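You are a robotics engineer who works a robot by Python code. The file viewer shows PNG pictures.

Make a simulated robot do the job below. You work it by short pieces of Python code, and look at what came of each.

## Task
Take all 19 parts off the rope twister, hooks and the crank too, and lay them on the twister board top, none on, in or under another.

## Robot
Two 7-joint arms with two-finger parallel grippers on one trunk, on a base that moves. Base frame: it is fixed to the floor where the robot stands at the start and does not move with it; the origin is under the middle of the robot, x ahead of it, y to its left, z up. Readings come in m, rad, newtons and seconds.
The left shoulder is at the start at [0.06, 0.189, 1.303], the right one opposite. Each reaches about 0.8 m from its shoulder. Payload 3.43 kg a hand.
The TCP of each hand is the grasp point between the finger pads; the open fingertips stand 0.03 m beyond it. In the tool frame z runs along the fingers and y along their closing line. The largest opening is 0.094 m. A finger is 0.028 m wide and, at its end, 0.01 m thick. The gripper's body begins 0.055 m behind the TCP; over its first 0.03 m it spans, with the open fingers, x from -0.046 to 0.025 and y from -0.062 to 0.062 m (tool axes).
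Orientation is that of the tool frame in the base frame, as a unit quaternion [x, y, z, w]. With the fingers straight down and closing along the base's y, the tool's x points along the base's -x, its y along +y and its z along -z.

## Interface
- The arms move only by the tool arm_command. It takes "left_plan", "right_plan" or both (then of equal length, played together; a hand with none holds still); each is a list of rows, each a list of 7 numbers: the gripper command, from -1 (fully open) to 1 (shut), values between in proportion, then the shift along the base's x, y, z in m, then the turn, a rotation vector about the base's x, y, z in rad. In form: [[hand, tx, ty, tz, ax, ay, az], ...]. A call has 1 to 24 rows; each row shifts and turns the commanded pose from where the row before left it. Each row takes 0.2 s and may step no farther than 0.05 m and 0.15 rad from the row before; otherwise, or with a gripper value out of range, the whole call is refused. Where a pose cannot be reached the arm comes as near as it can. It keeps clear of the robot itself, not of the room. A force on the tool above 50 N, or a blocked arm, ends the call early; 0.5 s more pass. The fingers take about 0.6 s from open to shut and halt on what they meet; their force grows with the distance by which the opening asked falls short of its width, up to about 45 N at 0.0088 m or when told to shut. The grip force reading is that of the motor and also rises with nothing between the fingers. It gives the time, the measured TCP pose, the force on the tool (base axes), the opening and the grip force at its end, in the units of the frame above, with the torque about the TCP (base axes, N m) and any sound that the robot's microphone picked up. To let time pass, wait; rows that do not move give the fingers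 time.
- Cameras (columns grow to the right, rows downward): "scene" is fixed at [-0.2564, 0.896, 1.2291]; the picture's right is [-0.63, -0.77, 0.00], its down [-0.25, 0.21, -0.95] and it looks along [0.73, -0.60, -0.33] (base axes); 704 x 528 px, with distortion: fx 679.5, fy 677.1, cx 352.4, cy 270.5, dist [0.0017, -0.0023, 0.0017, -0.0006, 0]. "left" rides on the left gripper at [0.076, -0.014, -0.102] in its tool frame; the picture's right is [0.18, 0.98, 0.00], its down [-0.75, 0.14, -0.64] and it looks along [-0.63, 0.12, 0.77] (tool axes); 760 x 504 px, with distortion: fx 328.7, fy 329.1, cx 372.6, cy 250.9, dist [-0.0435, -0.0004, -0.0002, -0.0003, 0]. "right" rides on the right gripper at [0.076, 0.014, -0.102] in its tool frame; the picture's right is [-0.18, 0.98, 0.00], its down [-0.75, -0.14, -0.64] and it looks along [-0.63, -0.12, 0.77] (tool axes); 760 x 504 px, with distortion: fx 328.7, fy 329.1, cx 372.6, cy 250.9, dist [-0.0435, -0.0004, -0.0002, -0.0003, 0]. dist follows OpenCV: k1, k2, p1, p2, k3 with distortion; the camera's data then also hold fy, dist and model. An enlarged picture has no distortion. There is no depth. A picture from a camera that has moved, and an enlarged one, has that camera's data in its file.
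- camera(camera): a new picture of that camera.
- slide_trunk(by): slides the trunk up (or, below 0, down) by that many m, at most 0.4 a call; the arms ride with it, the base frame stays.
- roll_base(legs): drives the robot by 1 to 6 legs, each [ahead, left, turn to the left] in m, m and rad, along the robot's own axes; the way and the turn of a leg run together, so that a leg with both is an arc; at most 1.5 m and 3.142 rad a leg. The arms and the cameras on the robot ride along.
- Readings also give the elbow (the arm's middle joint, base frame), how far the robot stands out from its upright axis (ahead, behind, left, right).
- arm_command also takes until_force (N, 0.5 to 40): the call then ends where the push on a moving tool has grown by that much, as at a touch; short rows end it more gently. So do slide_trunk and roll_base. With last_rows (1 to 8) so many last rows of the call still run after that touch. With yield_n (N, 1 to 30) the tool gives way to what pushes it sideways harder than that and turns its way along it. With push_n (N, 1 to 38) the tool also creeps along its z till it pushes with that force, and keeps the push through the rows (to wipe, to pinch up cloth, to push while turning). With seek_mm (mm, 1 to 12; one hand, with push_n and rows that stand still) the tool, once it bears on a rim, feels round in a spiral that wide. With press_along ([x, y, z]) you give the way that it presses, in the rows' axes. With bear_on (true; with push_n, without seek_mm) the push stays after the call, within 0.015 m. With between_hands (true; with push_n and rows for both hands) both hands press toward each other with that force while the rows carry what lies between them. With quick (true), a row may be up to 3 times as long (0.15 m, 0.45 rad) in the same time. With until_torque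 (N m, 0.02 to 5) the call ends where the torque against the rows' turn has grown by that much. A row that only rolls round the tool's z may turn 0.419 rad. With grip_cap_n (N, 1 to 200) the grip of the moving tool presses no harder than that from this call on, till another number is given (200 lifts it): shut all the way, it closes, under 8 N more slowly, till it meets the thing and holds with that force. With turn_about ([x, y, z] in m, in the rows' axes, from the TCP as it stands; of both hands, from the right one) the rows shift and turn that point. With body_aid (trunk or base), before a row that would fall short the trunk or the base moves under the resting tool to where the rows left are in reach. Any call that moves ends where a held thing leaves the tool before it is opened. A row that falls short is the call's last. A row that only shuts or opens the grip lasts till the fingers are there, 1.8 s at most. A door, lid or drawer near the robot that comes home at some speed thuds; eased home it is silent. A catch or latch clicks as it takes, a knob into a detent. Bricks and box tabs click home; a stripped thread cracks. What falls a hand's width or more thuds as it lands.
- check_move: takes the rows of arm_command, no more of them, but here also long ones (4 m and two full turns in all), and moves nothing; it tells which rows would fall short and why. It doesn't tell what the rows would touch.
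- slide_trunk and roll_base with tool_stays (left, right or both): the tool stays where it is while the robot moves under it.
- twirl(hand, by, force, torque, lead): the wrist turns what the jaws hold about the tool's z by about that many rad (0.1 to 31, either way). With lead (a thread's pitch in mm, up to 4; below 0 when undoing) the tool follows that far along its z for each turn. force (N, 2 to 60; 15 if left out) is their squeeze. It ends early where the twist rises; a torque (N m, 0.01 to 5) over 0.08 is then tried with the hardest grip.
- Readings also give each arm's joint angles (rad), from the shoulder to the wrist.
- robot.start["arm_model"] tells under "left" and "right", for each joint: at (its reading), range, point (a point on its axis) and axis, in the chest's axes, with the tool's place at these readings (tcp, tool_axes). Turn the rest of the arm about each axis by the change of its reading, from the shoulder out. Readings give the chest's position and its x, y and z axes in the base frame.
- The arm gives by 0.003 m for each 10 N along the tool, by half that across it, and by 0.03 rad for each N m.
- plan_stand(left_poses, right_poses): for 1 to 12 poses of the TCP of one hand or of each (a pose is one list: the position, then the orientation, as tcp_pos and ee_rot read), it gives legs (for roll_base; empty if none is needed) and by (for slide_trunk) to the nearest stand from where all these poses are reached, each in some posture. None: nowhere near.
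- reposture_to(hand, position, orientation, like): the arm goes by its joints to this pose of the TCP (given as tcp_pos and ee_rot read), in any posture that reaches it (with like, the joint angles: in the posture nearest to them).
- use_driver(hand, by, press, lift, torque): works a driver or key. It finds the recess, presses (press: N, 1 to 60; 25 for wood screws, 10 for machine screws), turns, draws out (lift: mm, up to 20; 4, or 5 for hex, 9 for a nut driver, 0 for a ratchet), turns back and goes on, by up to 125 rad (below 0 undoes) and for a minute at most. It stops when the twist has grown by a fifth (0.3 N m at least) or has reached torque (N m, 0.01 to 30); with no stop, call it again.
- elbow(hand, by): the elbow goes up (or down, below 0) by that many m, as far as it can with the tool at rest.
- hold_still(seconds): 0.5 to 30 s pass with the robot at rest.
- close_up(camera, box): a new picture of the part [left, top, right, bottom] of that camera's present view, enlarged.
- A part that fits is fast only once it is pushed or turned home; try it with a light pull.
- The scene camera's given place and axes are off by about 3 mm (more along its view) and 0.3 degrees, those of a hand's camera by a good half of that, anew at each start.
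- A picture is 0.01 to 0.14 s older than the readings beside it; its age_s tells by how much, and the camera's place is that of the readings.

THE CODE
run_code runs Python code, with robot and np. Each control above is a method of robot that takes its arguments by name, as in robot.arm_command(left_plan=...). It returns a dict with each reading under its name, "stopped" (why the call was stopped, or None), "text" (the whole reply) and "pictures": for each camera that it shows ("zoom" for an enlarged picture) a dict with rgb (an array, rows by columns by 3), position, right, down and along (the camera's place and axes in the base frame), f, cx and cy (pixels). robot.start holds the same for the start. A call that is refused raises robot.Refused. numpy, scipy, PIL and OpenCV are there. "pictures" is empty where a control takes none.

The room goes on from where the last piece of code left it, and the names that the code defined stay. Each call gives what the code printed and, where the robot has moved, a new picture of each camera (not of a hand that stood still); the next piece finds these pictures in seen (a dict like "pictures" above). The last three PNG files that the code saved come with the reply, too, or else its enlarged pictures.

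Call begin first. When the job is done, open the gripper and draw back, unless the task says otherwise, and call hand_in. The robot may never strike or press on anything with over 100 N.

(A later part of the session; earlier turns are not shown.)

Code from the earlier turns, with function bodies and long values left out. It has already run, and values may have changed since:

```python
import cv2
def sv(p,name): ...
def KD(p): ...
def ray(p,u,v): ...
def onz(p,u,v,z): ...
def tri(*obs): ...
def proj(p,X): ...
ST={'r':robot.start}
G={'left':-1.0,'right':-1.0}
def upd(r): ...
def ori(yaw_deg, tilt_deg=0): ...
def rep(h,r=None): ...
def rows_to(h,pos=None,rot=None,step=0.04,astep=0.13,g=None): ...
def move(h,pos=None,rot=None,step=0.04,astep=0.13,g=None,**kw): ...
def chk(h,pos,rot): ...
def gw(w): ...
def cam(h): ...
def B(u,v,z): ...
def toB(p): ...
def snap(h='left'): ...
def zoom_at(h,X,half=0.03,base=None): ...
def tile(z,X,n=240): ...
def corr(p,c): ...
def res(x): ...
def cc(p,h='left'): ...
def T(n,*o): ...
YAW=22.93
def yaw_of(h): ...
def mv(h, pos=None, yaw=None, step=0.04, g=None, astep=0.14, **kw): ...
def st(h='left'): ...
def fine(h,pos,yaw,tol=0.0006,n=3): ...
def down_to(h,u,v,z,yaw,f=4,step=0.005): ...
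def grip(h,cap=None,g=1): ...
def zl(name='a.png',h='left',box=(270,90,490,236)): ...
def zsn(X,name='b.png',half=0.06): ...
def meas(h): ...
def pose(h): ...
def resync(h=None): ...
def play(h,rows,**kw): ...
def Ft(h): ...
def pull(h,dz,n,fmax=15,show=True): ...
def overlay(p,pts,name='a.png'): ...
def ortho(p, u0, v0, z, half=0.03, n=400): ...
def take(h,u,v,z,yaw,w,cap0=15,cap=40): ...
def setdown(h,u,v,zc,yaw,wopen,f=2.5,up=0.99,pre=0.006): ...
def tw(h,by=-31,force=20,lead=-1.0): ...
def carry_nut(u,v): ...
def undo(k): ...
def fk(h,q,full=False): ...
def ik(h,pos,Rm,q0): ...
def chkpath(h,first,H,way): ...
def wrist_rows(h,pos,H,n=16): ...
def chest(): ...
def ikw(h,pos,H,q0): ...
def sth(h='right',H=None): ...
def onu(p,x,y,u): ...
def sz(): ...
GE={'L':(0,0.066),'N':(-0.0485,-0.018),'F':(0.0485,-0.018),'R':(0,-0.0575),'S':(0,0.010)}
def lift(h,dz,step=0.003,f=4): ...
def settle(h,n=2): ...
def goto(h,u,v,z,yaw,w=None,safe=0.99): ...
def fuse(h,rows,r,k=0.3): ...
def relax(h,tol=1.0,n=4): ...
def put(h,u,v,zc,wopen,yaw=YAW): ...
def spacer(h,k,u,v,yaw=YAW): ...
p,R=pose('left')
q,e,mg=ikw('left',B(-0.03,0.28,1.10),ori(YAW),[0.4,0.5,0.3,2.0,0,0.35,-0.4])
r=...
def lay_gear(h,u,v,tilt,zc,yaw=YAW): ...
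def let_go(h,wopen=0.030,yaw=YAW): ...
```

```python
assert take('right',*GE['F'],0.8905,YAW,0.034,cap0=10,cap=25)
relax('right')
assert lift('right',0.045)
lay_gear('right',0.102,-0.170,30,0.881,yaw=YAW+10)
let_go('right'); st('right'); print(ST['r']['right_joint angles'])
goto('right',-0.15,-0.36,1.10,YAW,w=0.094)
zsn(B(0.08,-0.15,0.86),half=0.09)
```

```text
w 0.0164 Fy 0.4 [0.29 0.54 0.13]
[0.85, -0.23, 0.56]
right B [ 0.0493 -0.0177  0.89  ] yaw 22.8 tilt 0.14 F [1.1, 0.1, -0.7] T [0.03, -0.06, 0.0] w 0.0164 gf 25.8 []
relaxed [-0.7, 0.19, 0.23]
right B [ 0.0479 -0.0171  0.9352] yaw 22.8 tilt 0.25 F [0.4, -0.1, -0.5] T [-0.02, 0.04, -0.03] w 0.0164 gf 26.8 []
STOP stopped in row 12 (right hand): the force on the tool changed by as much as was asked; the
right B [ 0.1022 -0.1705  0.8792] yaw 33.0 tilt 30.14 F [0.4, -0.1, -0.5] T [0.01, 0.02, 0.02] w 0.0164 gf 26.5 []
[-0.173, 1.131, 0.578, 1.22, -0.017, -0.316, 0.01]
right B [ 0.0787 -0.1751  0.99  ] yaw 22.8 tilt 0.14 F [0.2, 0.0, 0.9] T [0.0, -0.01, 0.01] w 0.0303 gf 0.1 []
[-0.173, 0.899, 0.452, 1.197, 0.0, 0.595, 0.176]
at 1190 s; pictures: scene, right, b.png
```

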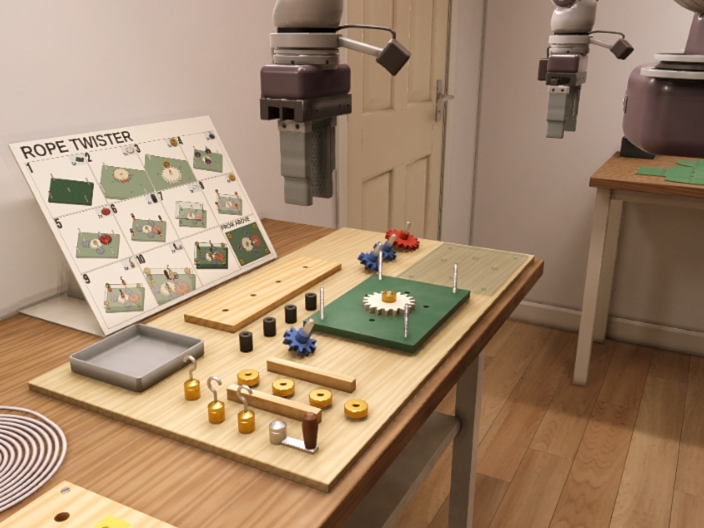

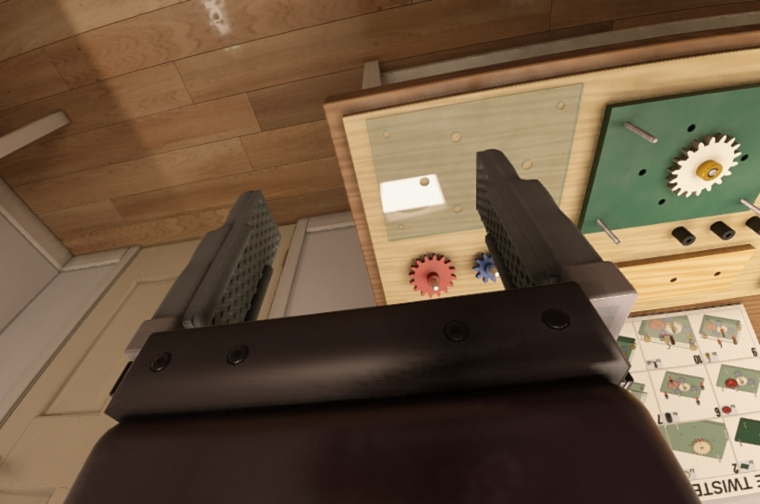

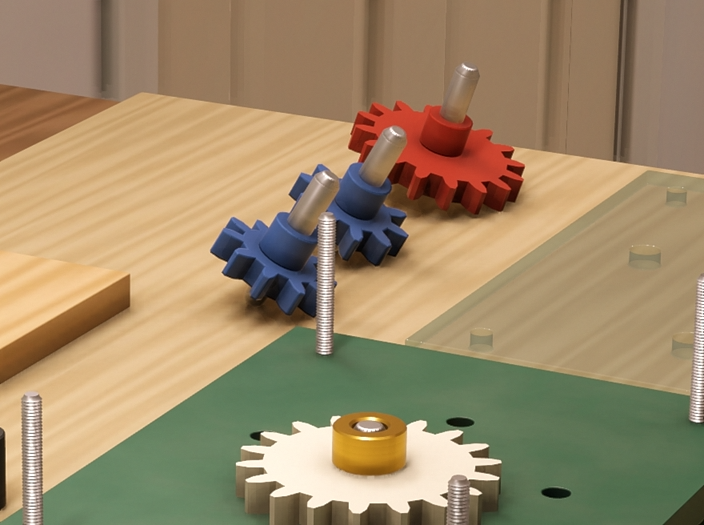

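```python
resync('left')
assert take('left',0,0.0102,0.890,YAW,0.036,cap0=10,cap=30)
relax('left')
pull('left',0.001,7)
zsn(B(0,0.01,0.865),half=0.045)
```

```text
w 0.0213 Fy 1.8 [-1.96  1.1   0.17]
[-2.14, 2.11, 0.05]
left B [-0.0007  0.0101  0.8895] yaw 22.9 tilt 0.04 F [-2.7, 2.3, -0.2] T [0.09, 0.05, 0.0] w 0.0207 gf 26.3 []
relaxed [-0.7, -0.19, 0.06]
z 0.8901 [-0.28  0.31 -0.01] [-0.01, -0.02, 0.01] 0.0207
z 0.8909 [ 0.03  0.24 -0.1 ] [0.02, 0.01, -0.03] 0.0207
z 0.8916 [-1.32  0.89 -0.97] [0.01, -0.01, -0.03] 0.0207
z 0.8923 [-1.99  1.87 -0.92] [0.05, 0.04, 0.0] 0.0207
z 0.8935 [-2.24  0.19 -0.83] [-0.03, 0.06, 0.01] 0.0207
z 0.8946 [-1.3  -0.83 -0.56] [-0.02, 0.02, 0.04] 0.0207
z 0.8957 [-1.11  0.04 -0.49] [0.02, 0.03, -0.01] 0.0207
at 1208 s; pictures: scene, left, b.png
```

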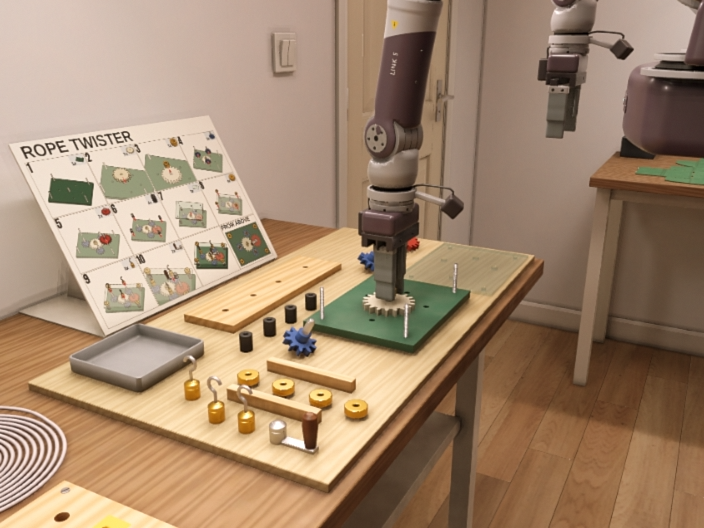

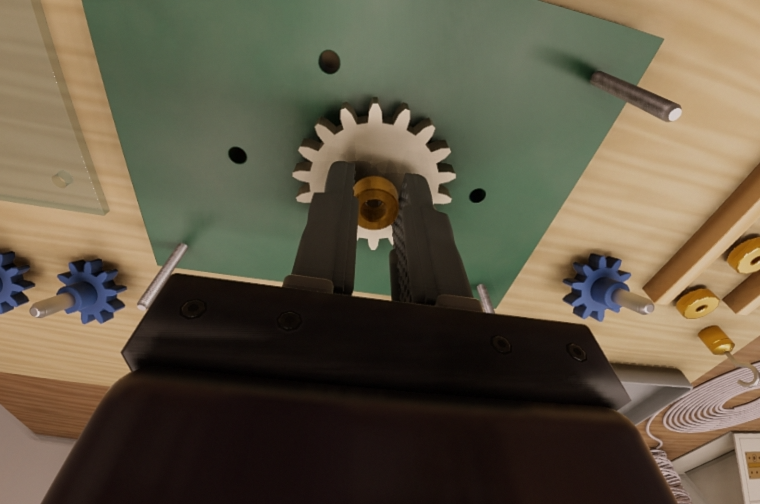

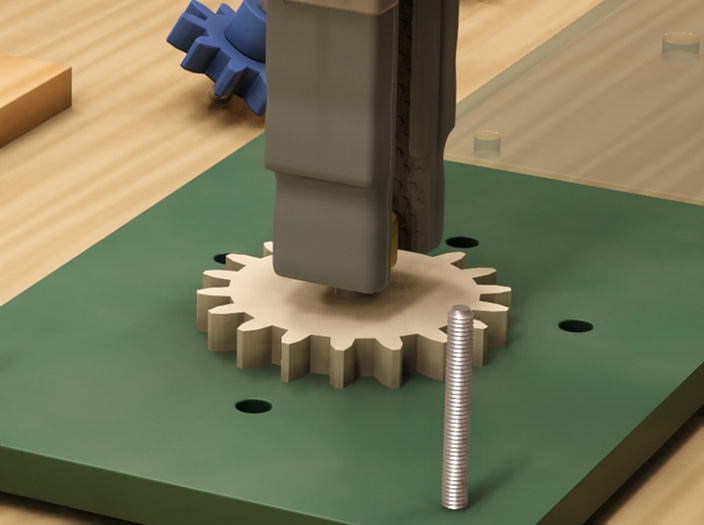

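```python
assert lift('left',0.024)
put('left',0.112,0.266,0.865,0.032)
goto('left',0.02,0.010,1.0,YAW,w=0.094); p=snap()
z=cc(zoom_at('left',B(0,0.01,0.857),0.06,p)); ortho(z,0,0.010,0.8575,0.05,700).save('a.png')
zsn(B(0.1,0.26,0.85),half=0.06)
```

```text
left B [-0.0008  0.0102  0.9199] yaw 22.9 tilt 0.12 F [0.0, 0.0, 0.1] T [-0.01, 0.0, -0.01] w 0.0207 gf 25.9 []
STOP stopped in row 11 (left hand): the force on the tool changed by as much as was asked; the 
code12:22: RuntimeWarning: invalid value encountered in arccos
  print(h,'B',toB(p),'yaw %.1f tilt %.2f'%(yaw_of(h),np.degrees(np.arccos(-z[2]))),'F',r[h+'_ft_force'],'T',r[h+'_wrist_torque'],'w',r[h+'_grip_width'],'gf',r[h+'_grasp_force'],[l for l in r['text'].split('\n') if 'sound' in l or 'short' in l])
left B [0.1116 0.2658 0.863 ] yaw 22.9 tilt nan F [0.8, 1.3, -0.2] T [-0.02, -0.01, 0.0] w 0.0207 gf 26.0 []
at 1232 s; pictures: scene, left, a.png, b.png
```

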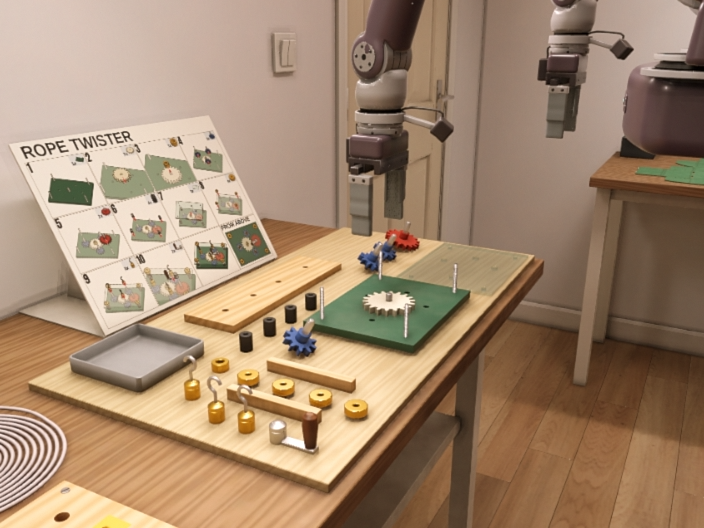

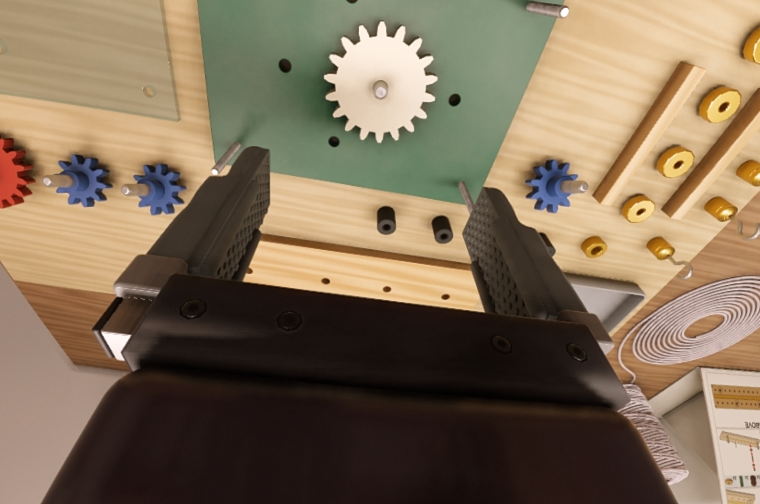

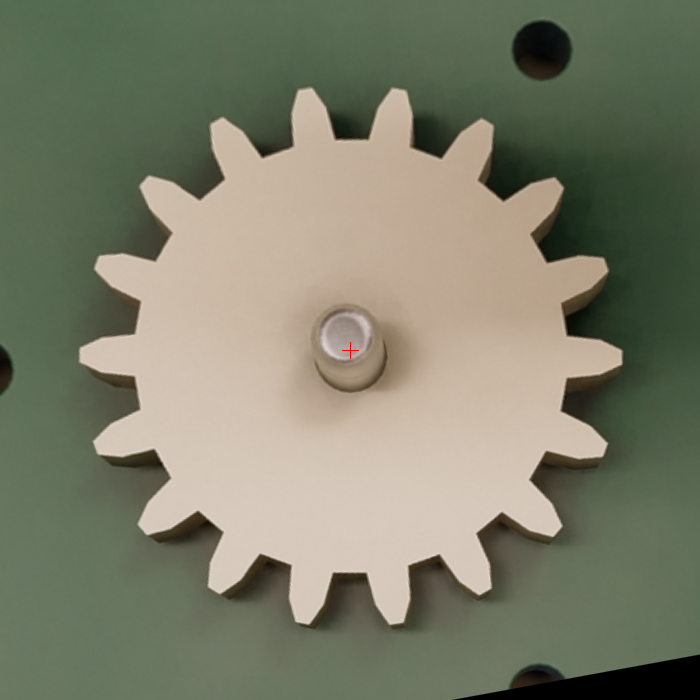

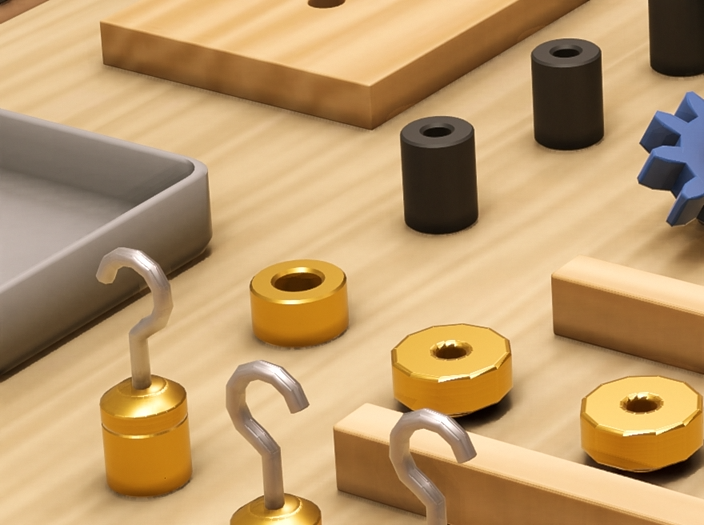

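```python
assert take('left',-0.0004,0.010,0.8785,YAW+90,0.094,cap0=10,cap=25)
relax('left')
pull('left',0.002,4)
zsn(B(0,0.01,0.865),half=0.06)
```

```text
w 0.0768 Fy -1.4 [1.08 1.07 2.25]
[1.22, 1.3, 2.47]
left B [-0.0001  0.0103  0.8788] yaw 112.8 tilt 0.02 F [1.4, 2.5, 3.9] T [-0.04, -0.07, 0.03] w 0.076 gf 26.3 []
relaxed [0.26, -0.57, 2.53]
z 0.8807 [-0.17 -0.25 -0.7 ] [0.03, 0.02, 0.02] 0.076
z 0.8829 [ 0.65 -0.23 -0.29] [0.04, -0.04, 0.01] 0.076
z 0.8853 [ 0.13 -0.19 -0.36] [0.02, -0.04, 0.01] 0.076
z 0.8873 [ 0.41 -0.03 -0.03] [-0.03, -0.01, -0.02] 0.076
at 1249 s; pictures: scene, left, b.png
```

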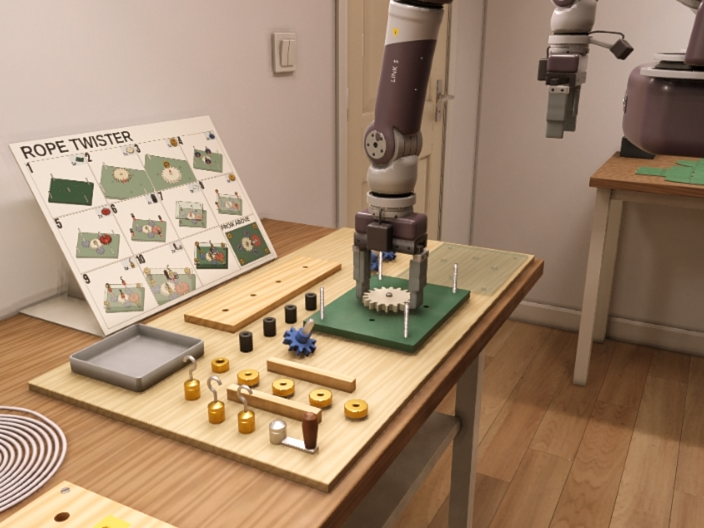

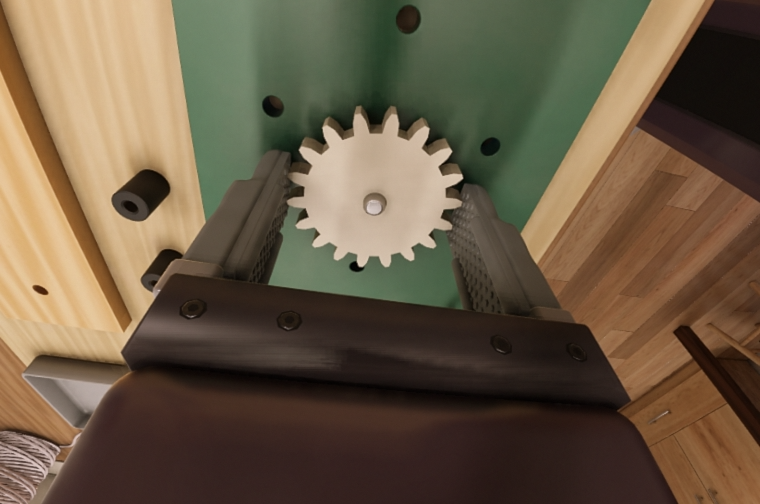

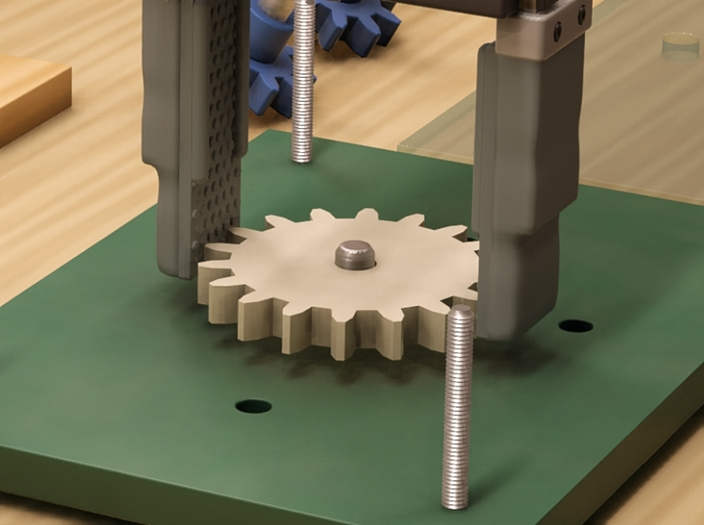

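```python
assert lift('left',0.024)
put('left',-0.056,0.176,0.865,0.090,yaw=YAW+90)
goto('left',-0.02,0.22,1.16,YAW,w=0.094); pl=cc(snap())
ortho(pl,0.03,0.25,0.84,0.17,850).save('a.png')
goto('right',-0.0,-0.22,1.16,YAW,w=0.094); pr=snap('right')
ortho(pr,0.03,-0.23,0.84,0.18,850).save('b.png')
z=robot.close_up(camera='scene',box=[150,200,550,500])['pictures']['zoom']; sv(z,'c.png')
```

```text
left B [0.0008 0.0112 0.912 ] yaw 112.7 tilt 0.09 F [-0.1, 0.1, -0.9] T [0.0, 0.02, 0.0] w 0.076 gf 26.5 []
STOP stopped in row 9 (left hand): the force on the tool changed by as much as was asked; the c
left B [-0.056  0.176  0.864] yaw 112.9 tilt 0.06 F [-0.3, 0.3, -0.3] T [0.04, 0.0, -0.02] w 0.076 gf 26.4 []
at 1275 s; pictures: scene, right, left, a.png, b.png, c.png
```

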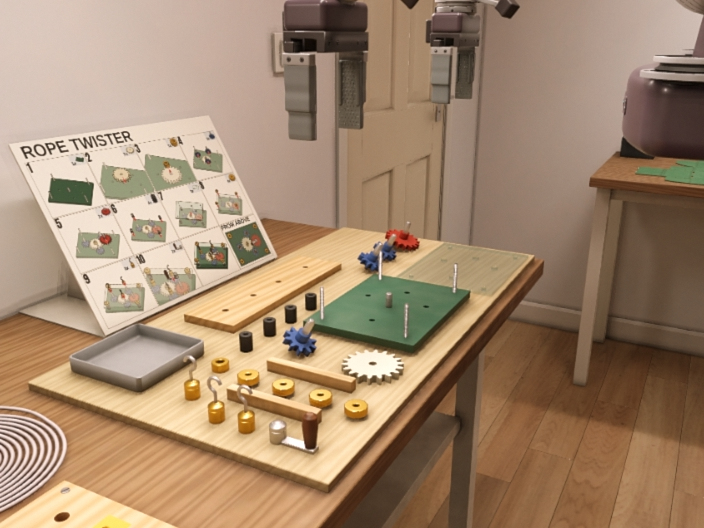

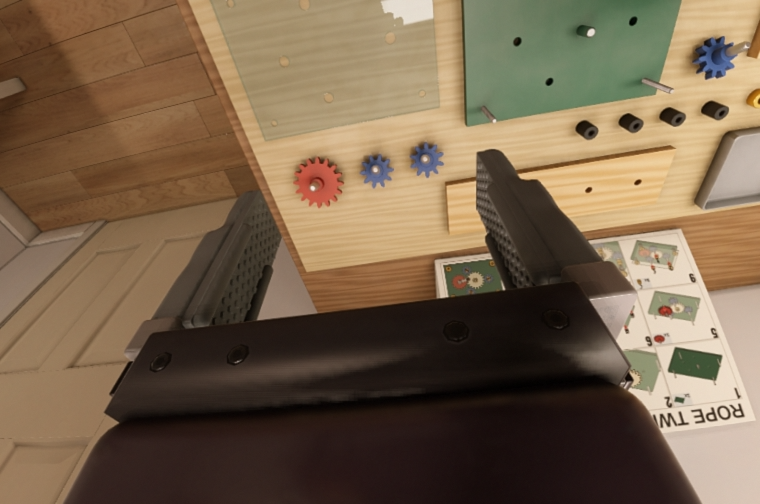

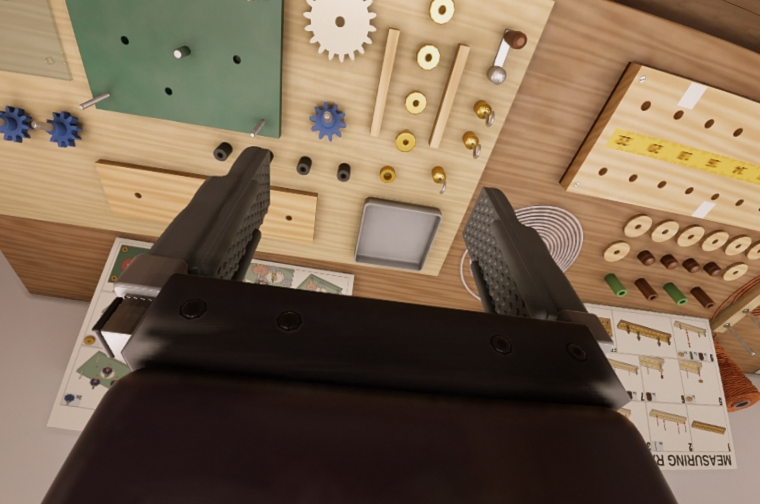

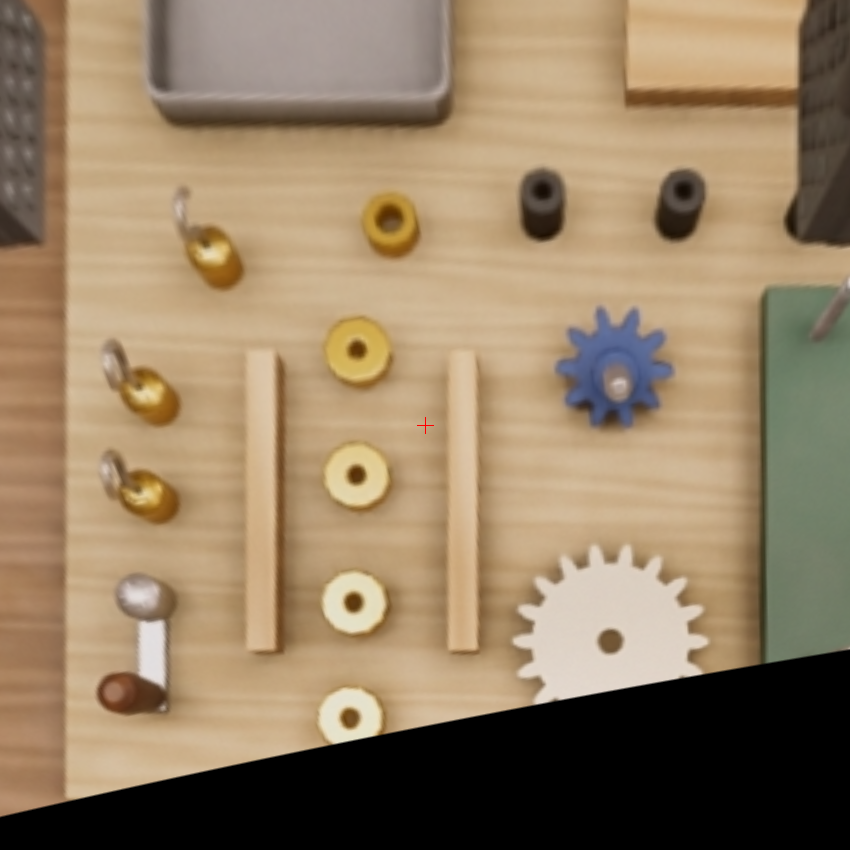

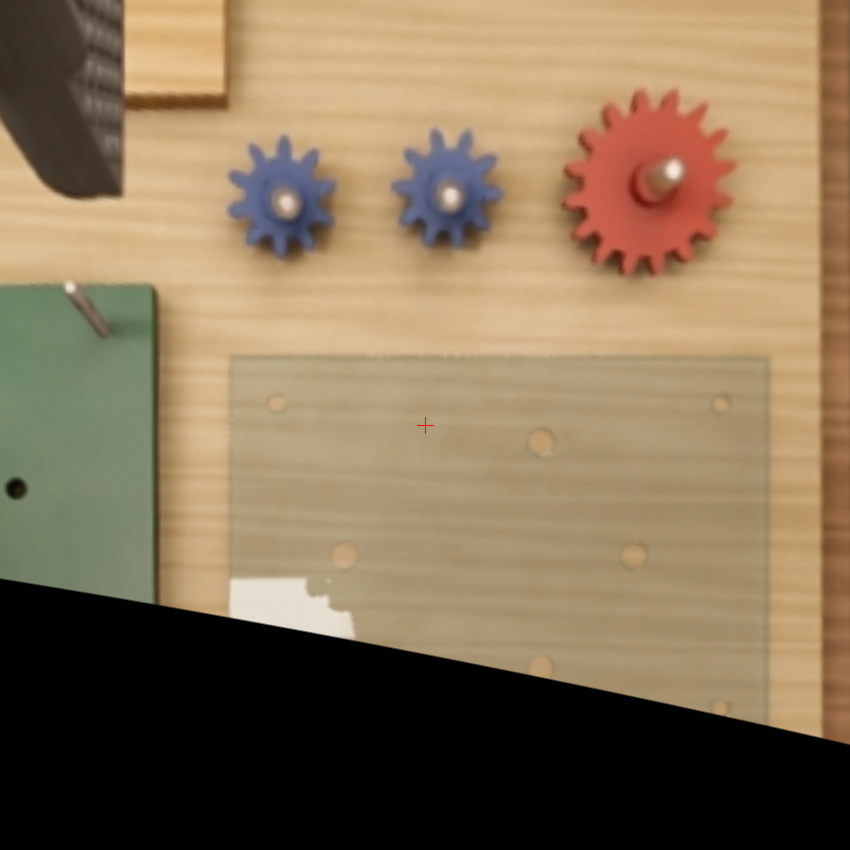

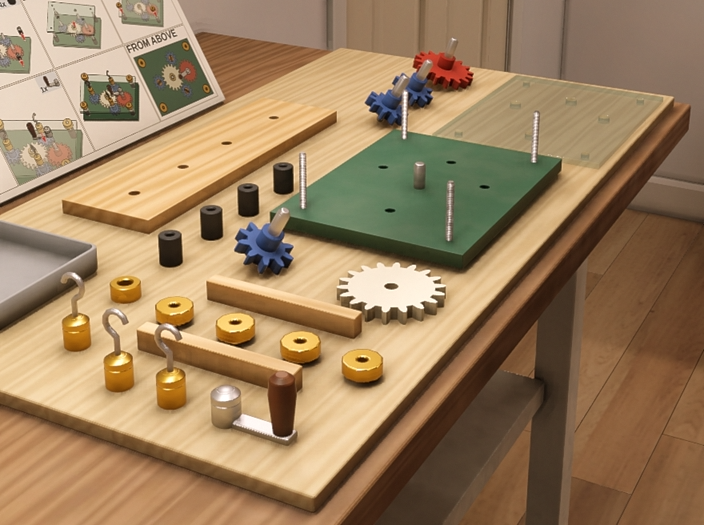

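```python
mv('left',B(-0.17,0.28,1.18),YAW,g=-1); mv('right',B(-0.17,-0.30,1.18),YAW,g=-1)
z1=robot.close_up(camera='scene',box=[150,200,550,500])['pictures']['zoom']
r=upd(robot.hold_still(seconds=20)); st('left'); st('right')
z2=robot.close_up(camera='scene',box=[150,200,550,500])['pictures']['zoom']
d=np.abs(cv2.GaussianBlur(z1['rgb'],(5,5),0).astype(int)-cv2.GaussianBlur(z2['rgb'],(5,5),0).astype(int)).max(2)
print('max diff',d.max(),'px over 20:',(d>20).sum()); sv(z2,'a.png')
p=snap('right'); ortho(p,0.0,-0.23,0.836,0.18,720).save('b.png')
```

```text
left B [-0.17    0.28    1.1799] yaw 22.9 tilt 0.03 F [-0.2, -0.2, -0.3] T [-0.03, -0.02, 0.03] w 0.094 gf 0.0 []
right B [-0.17   -0.2999  1.1798] yaw 22.9 tilt 0.01 F [0.4, 0.3, 0.3] T [-0.03, 0.02, 0.01] w 0.0938 gf 0.1 []
max diff 3 px over 20: 0
at 1300 s; pictures: scene, right, left, a.png, b.png
```

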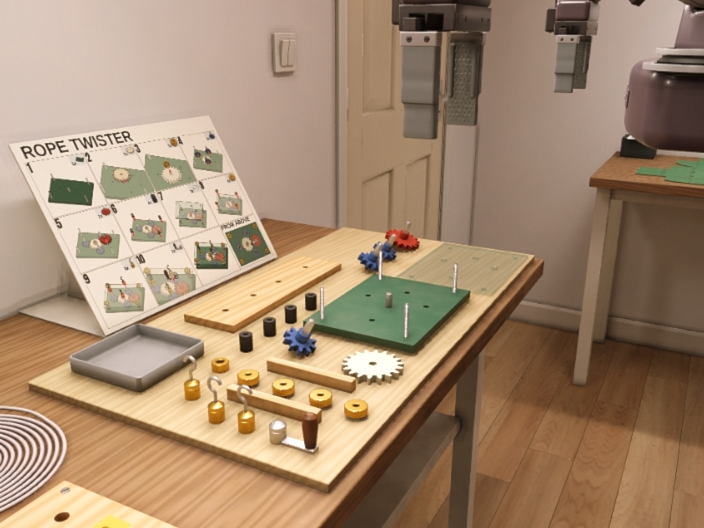

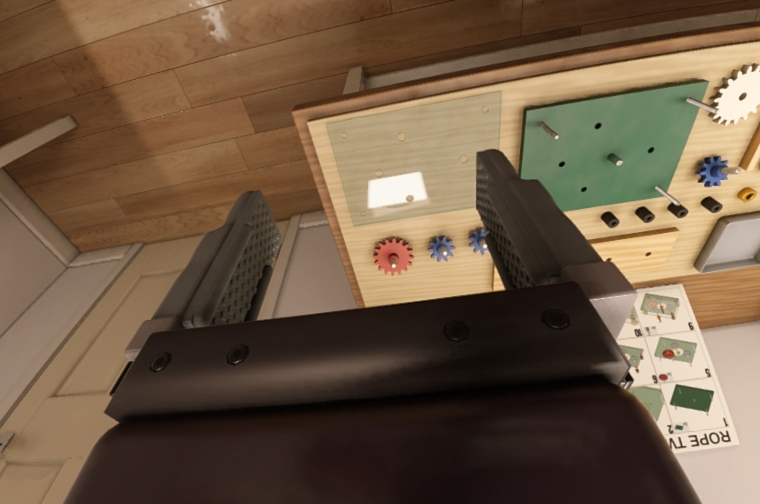

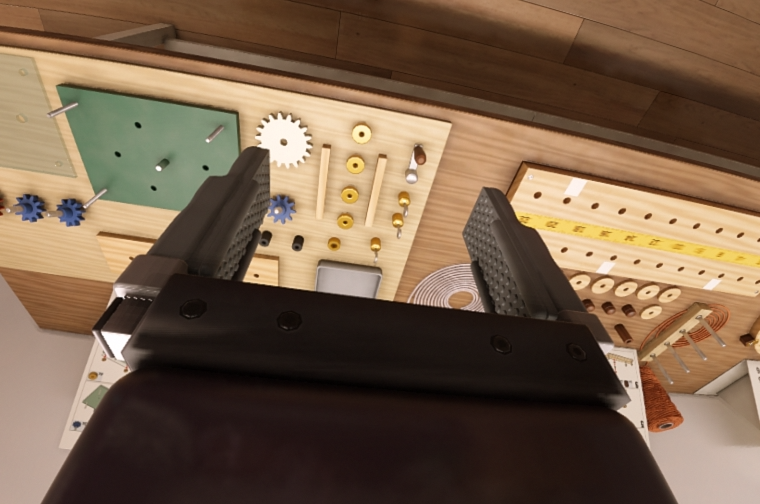

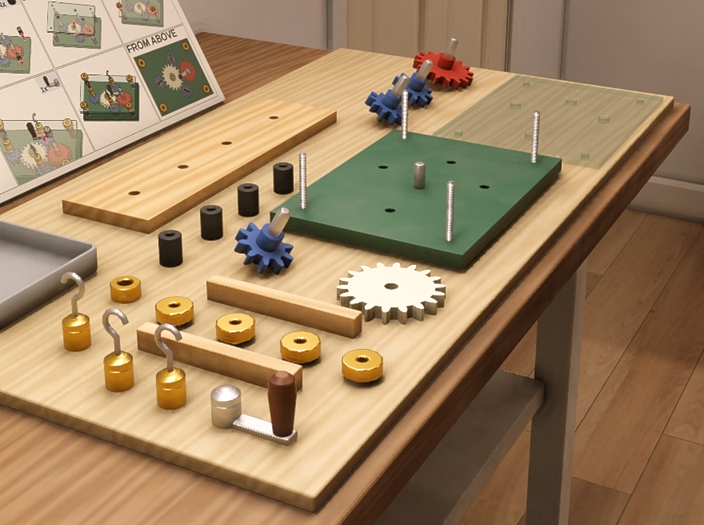

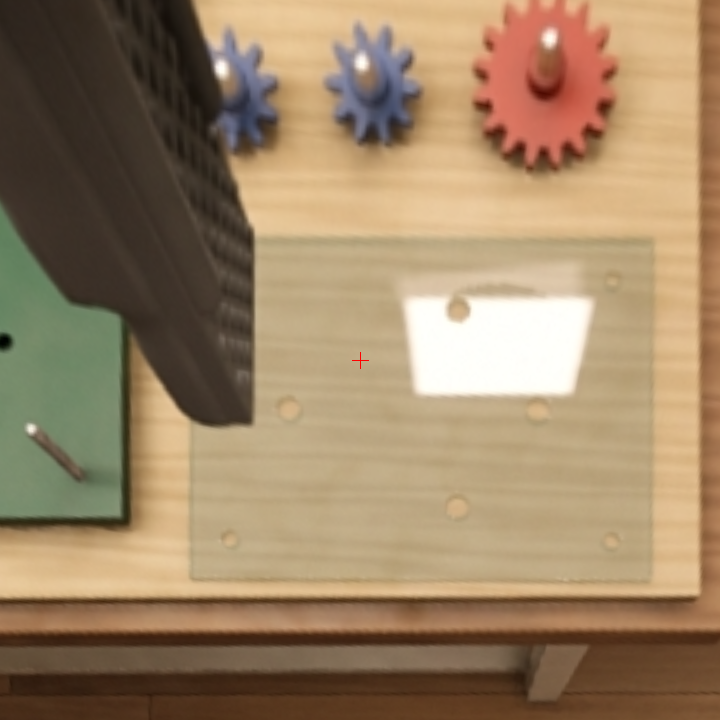

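Request:
hand_in()

```text
Handed in.
```

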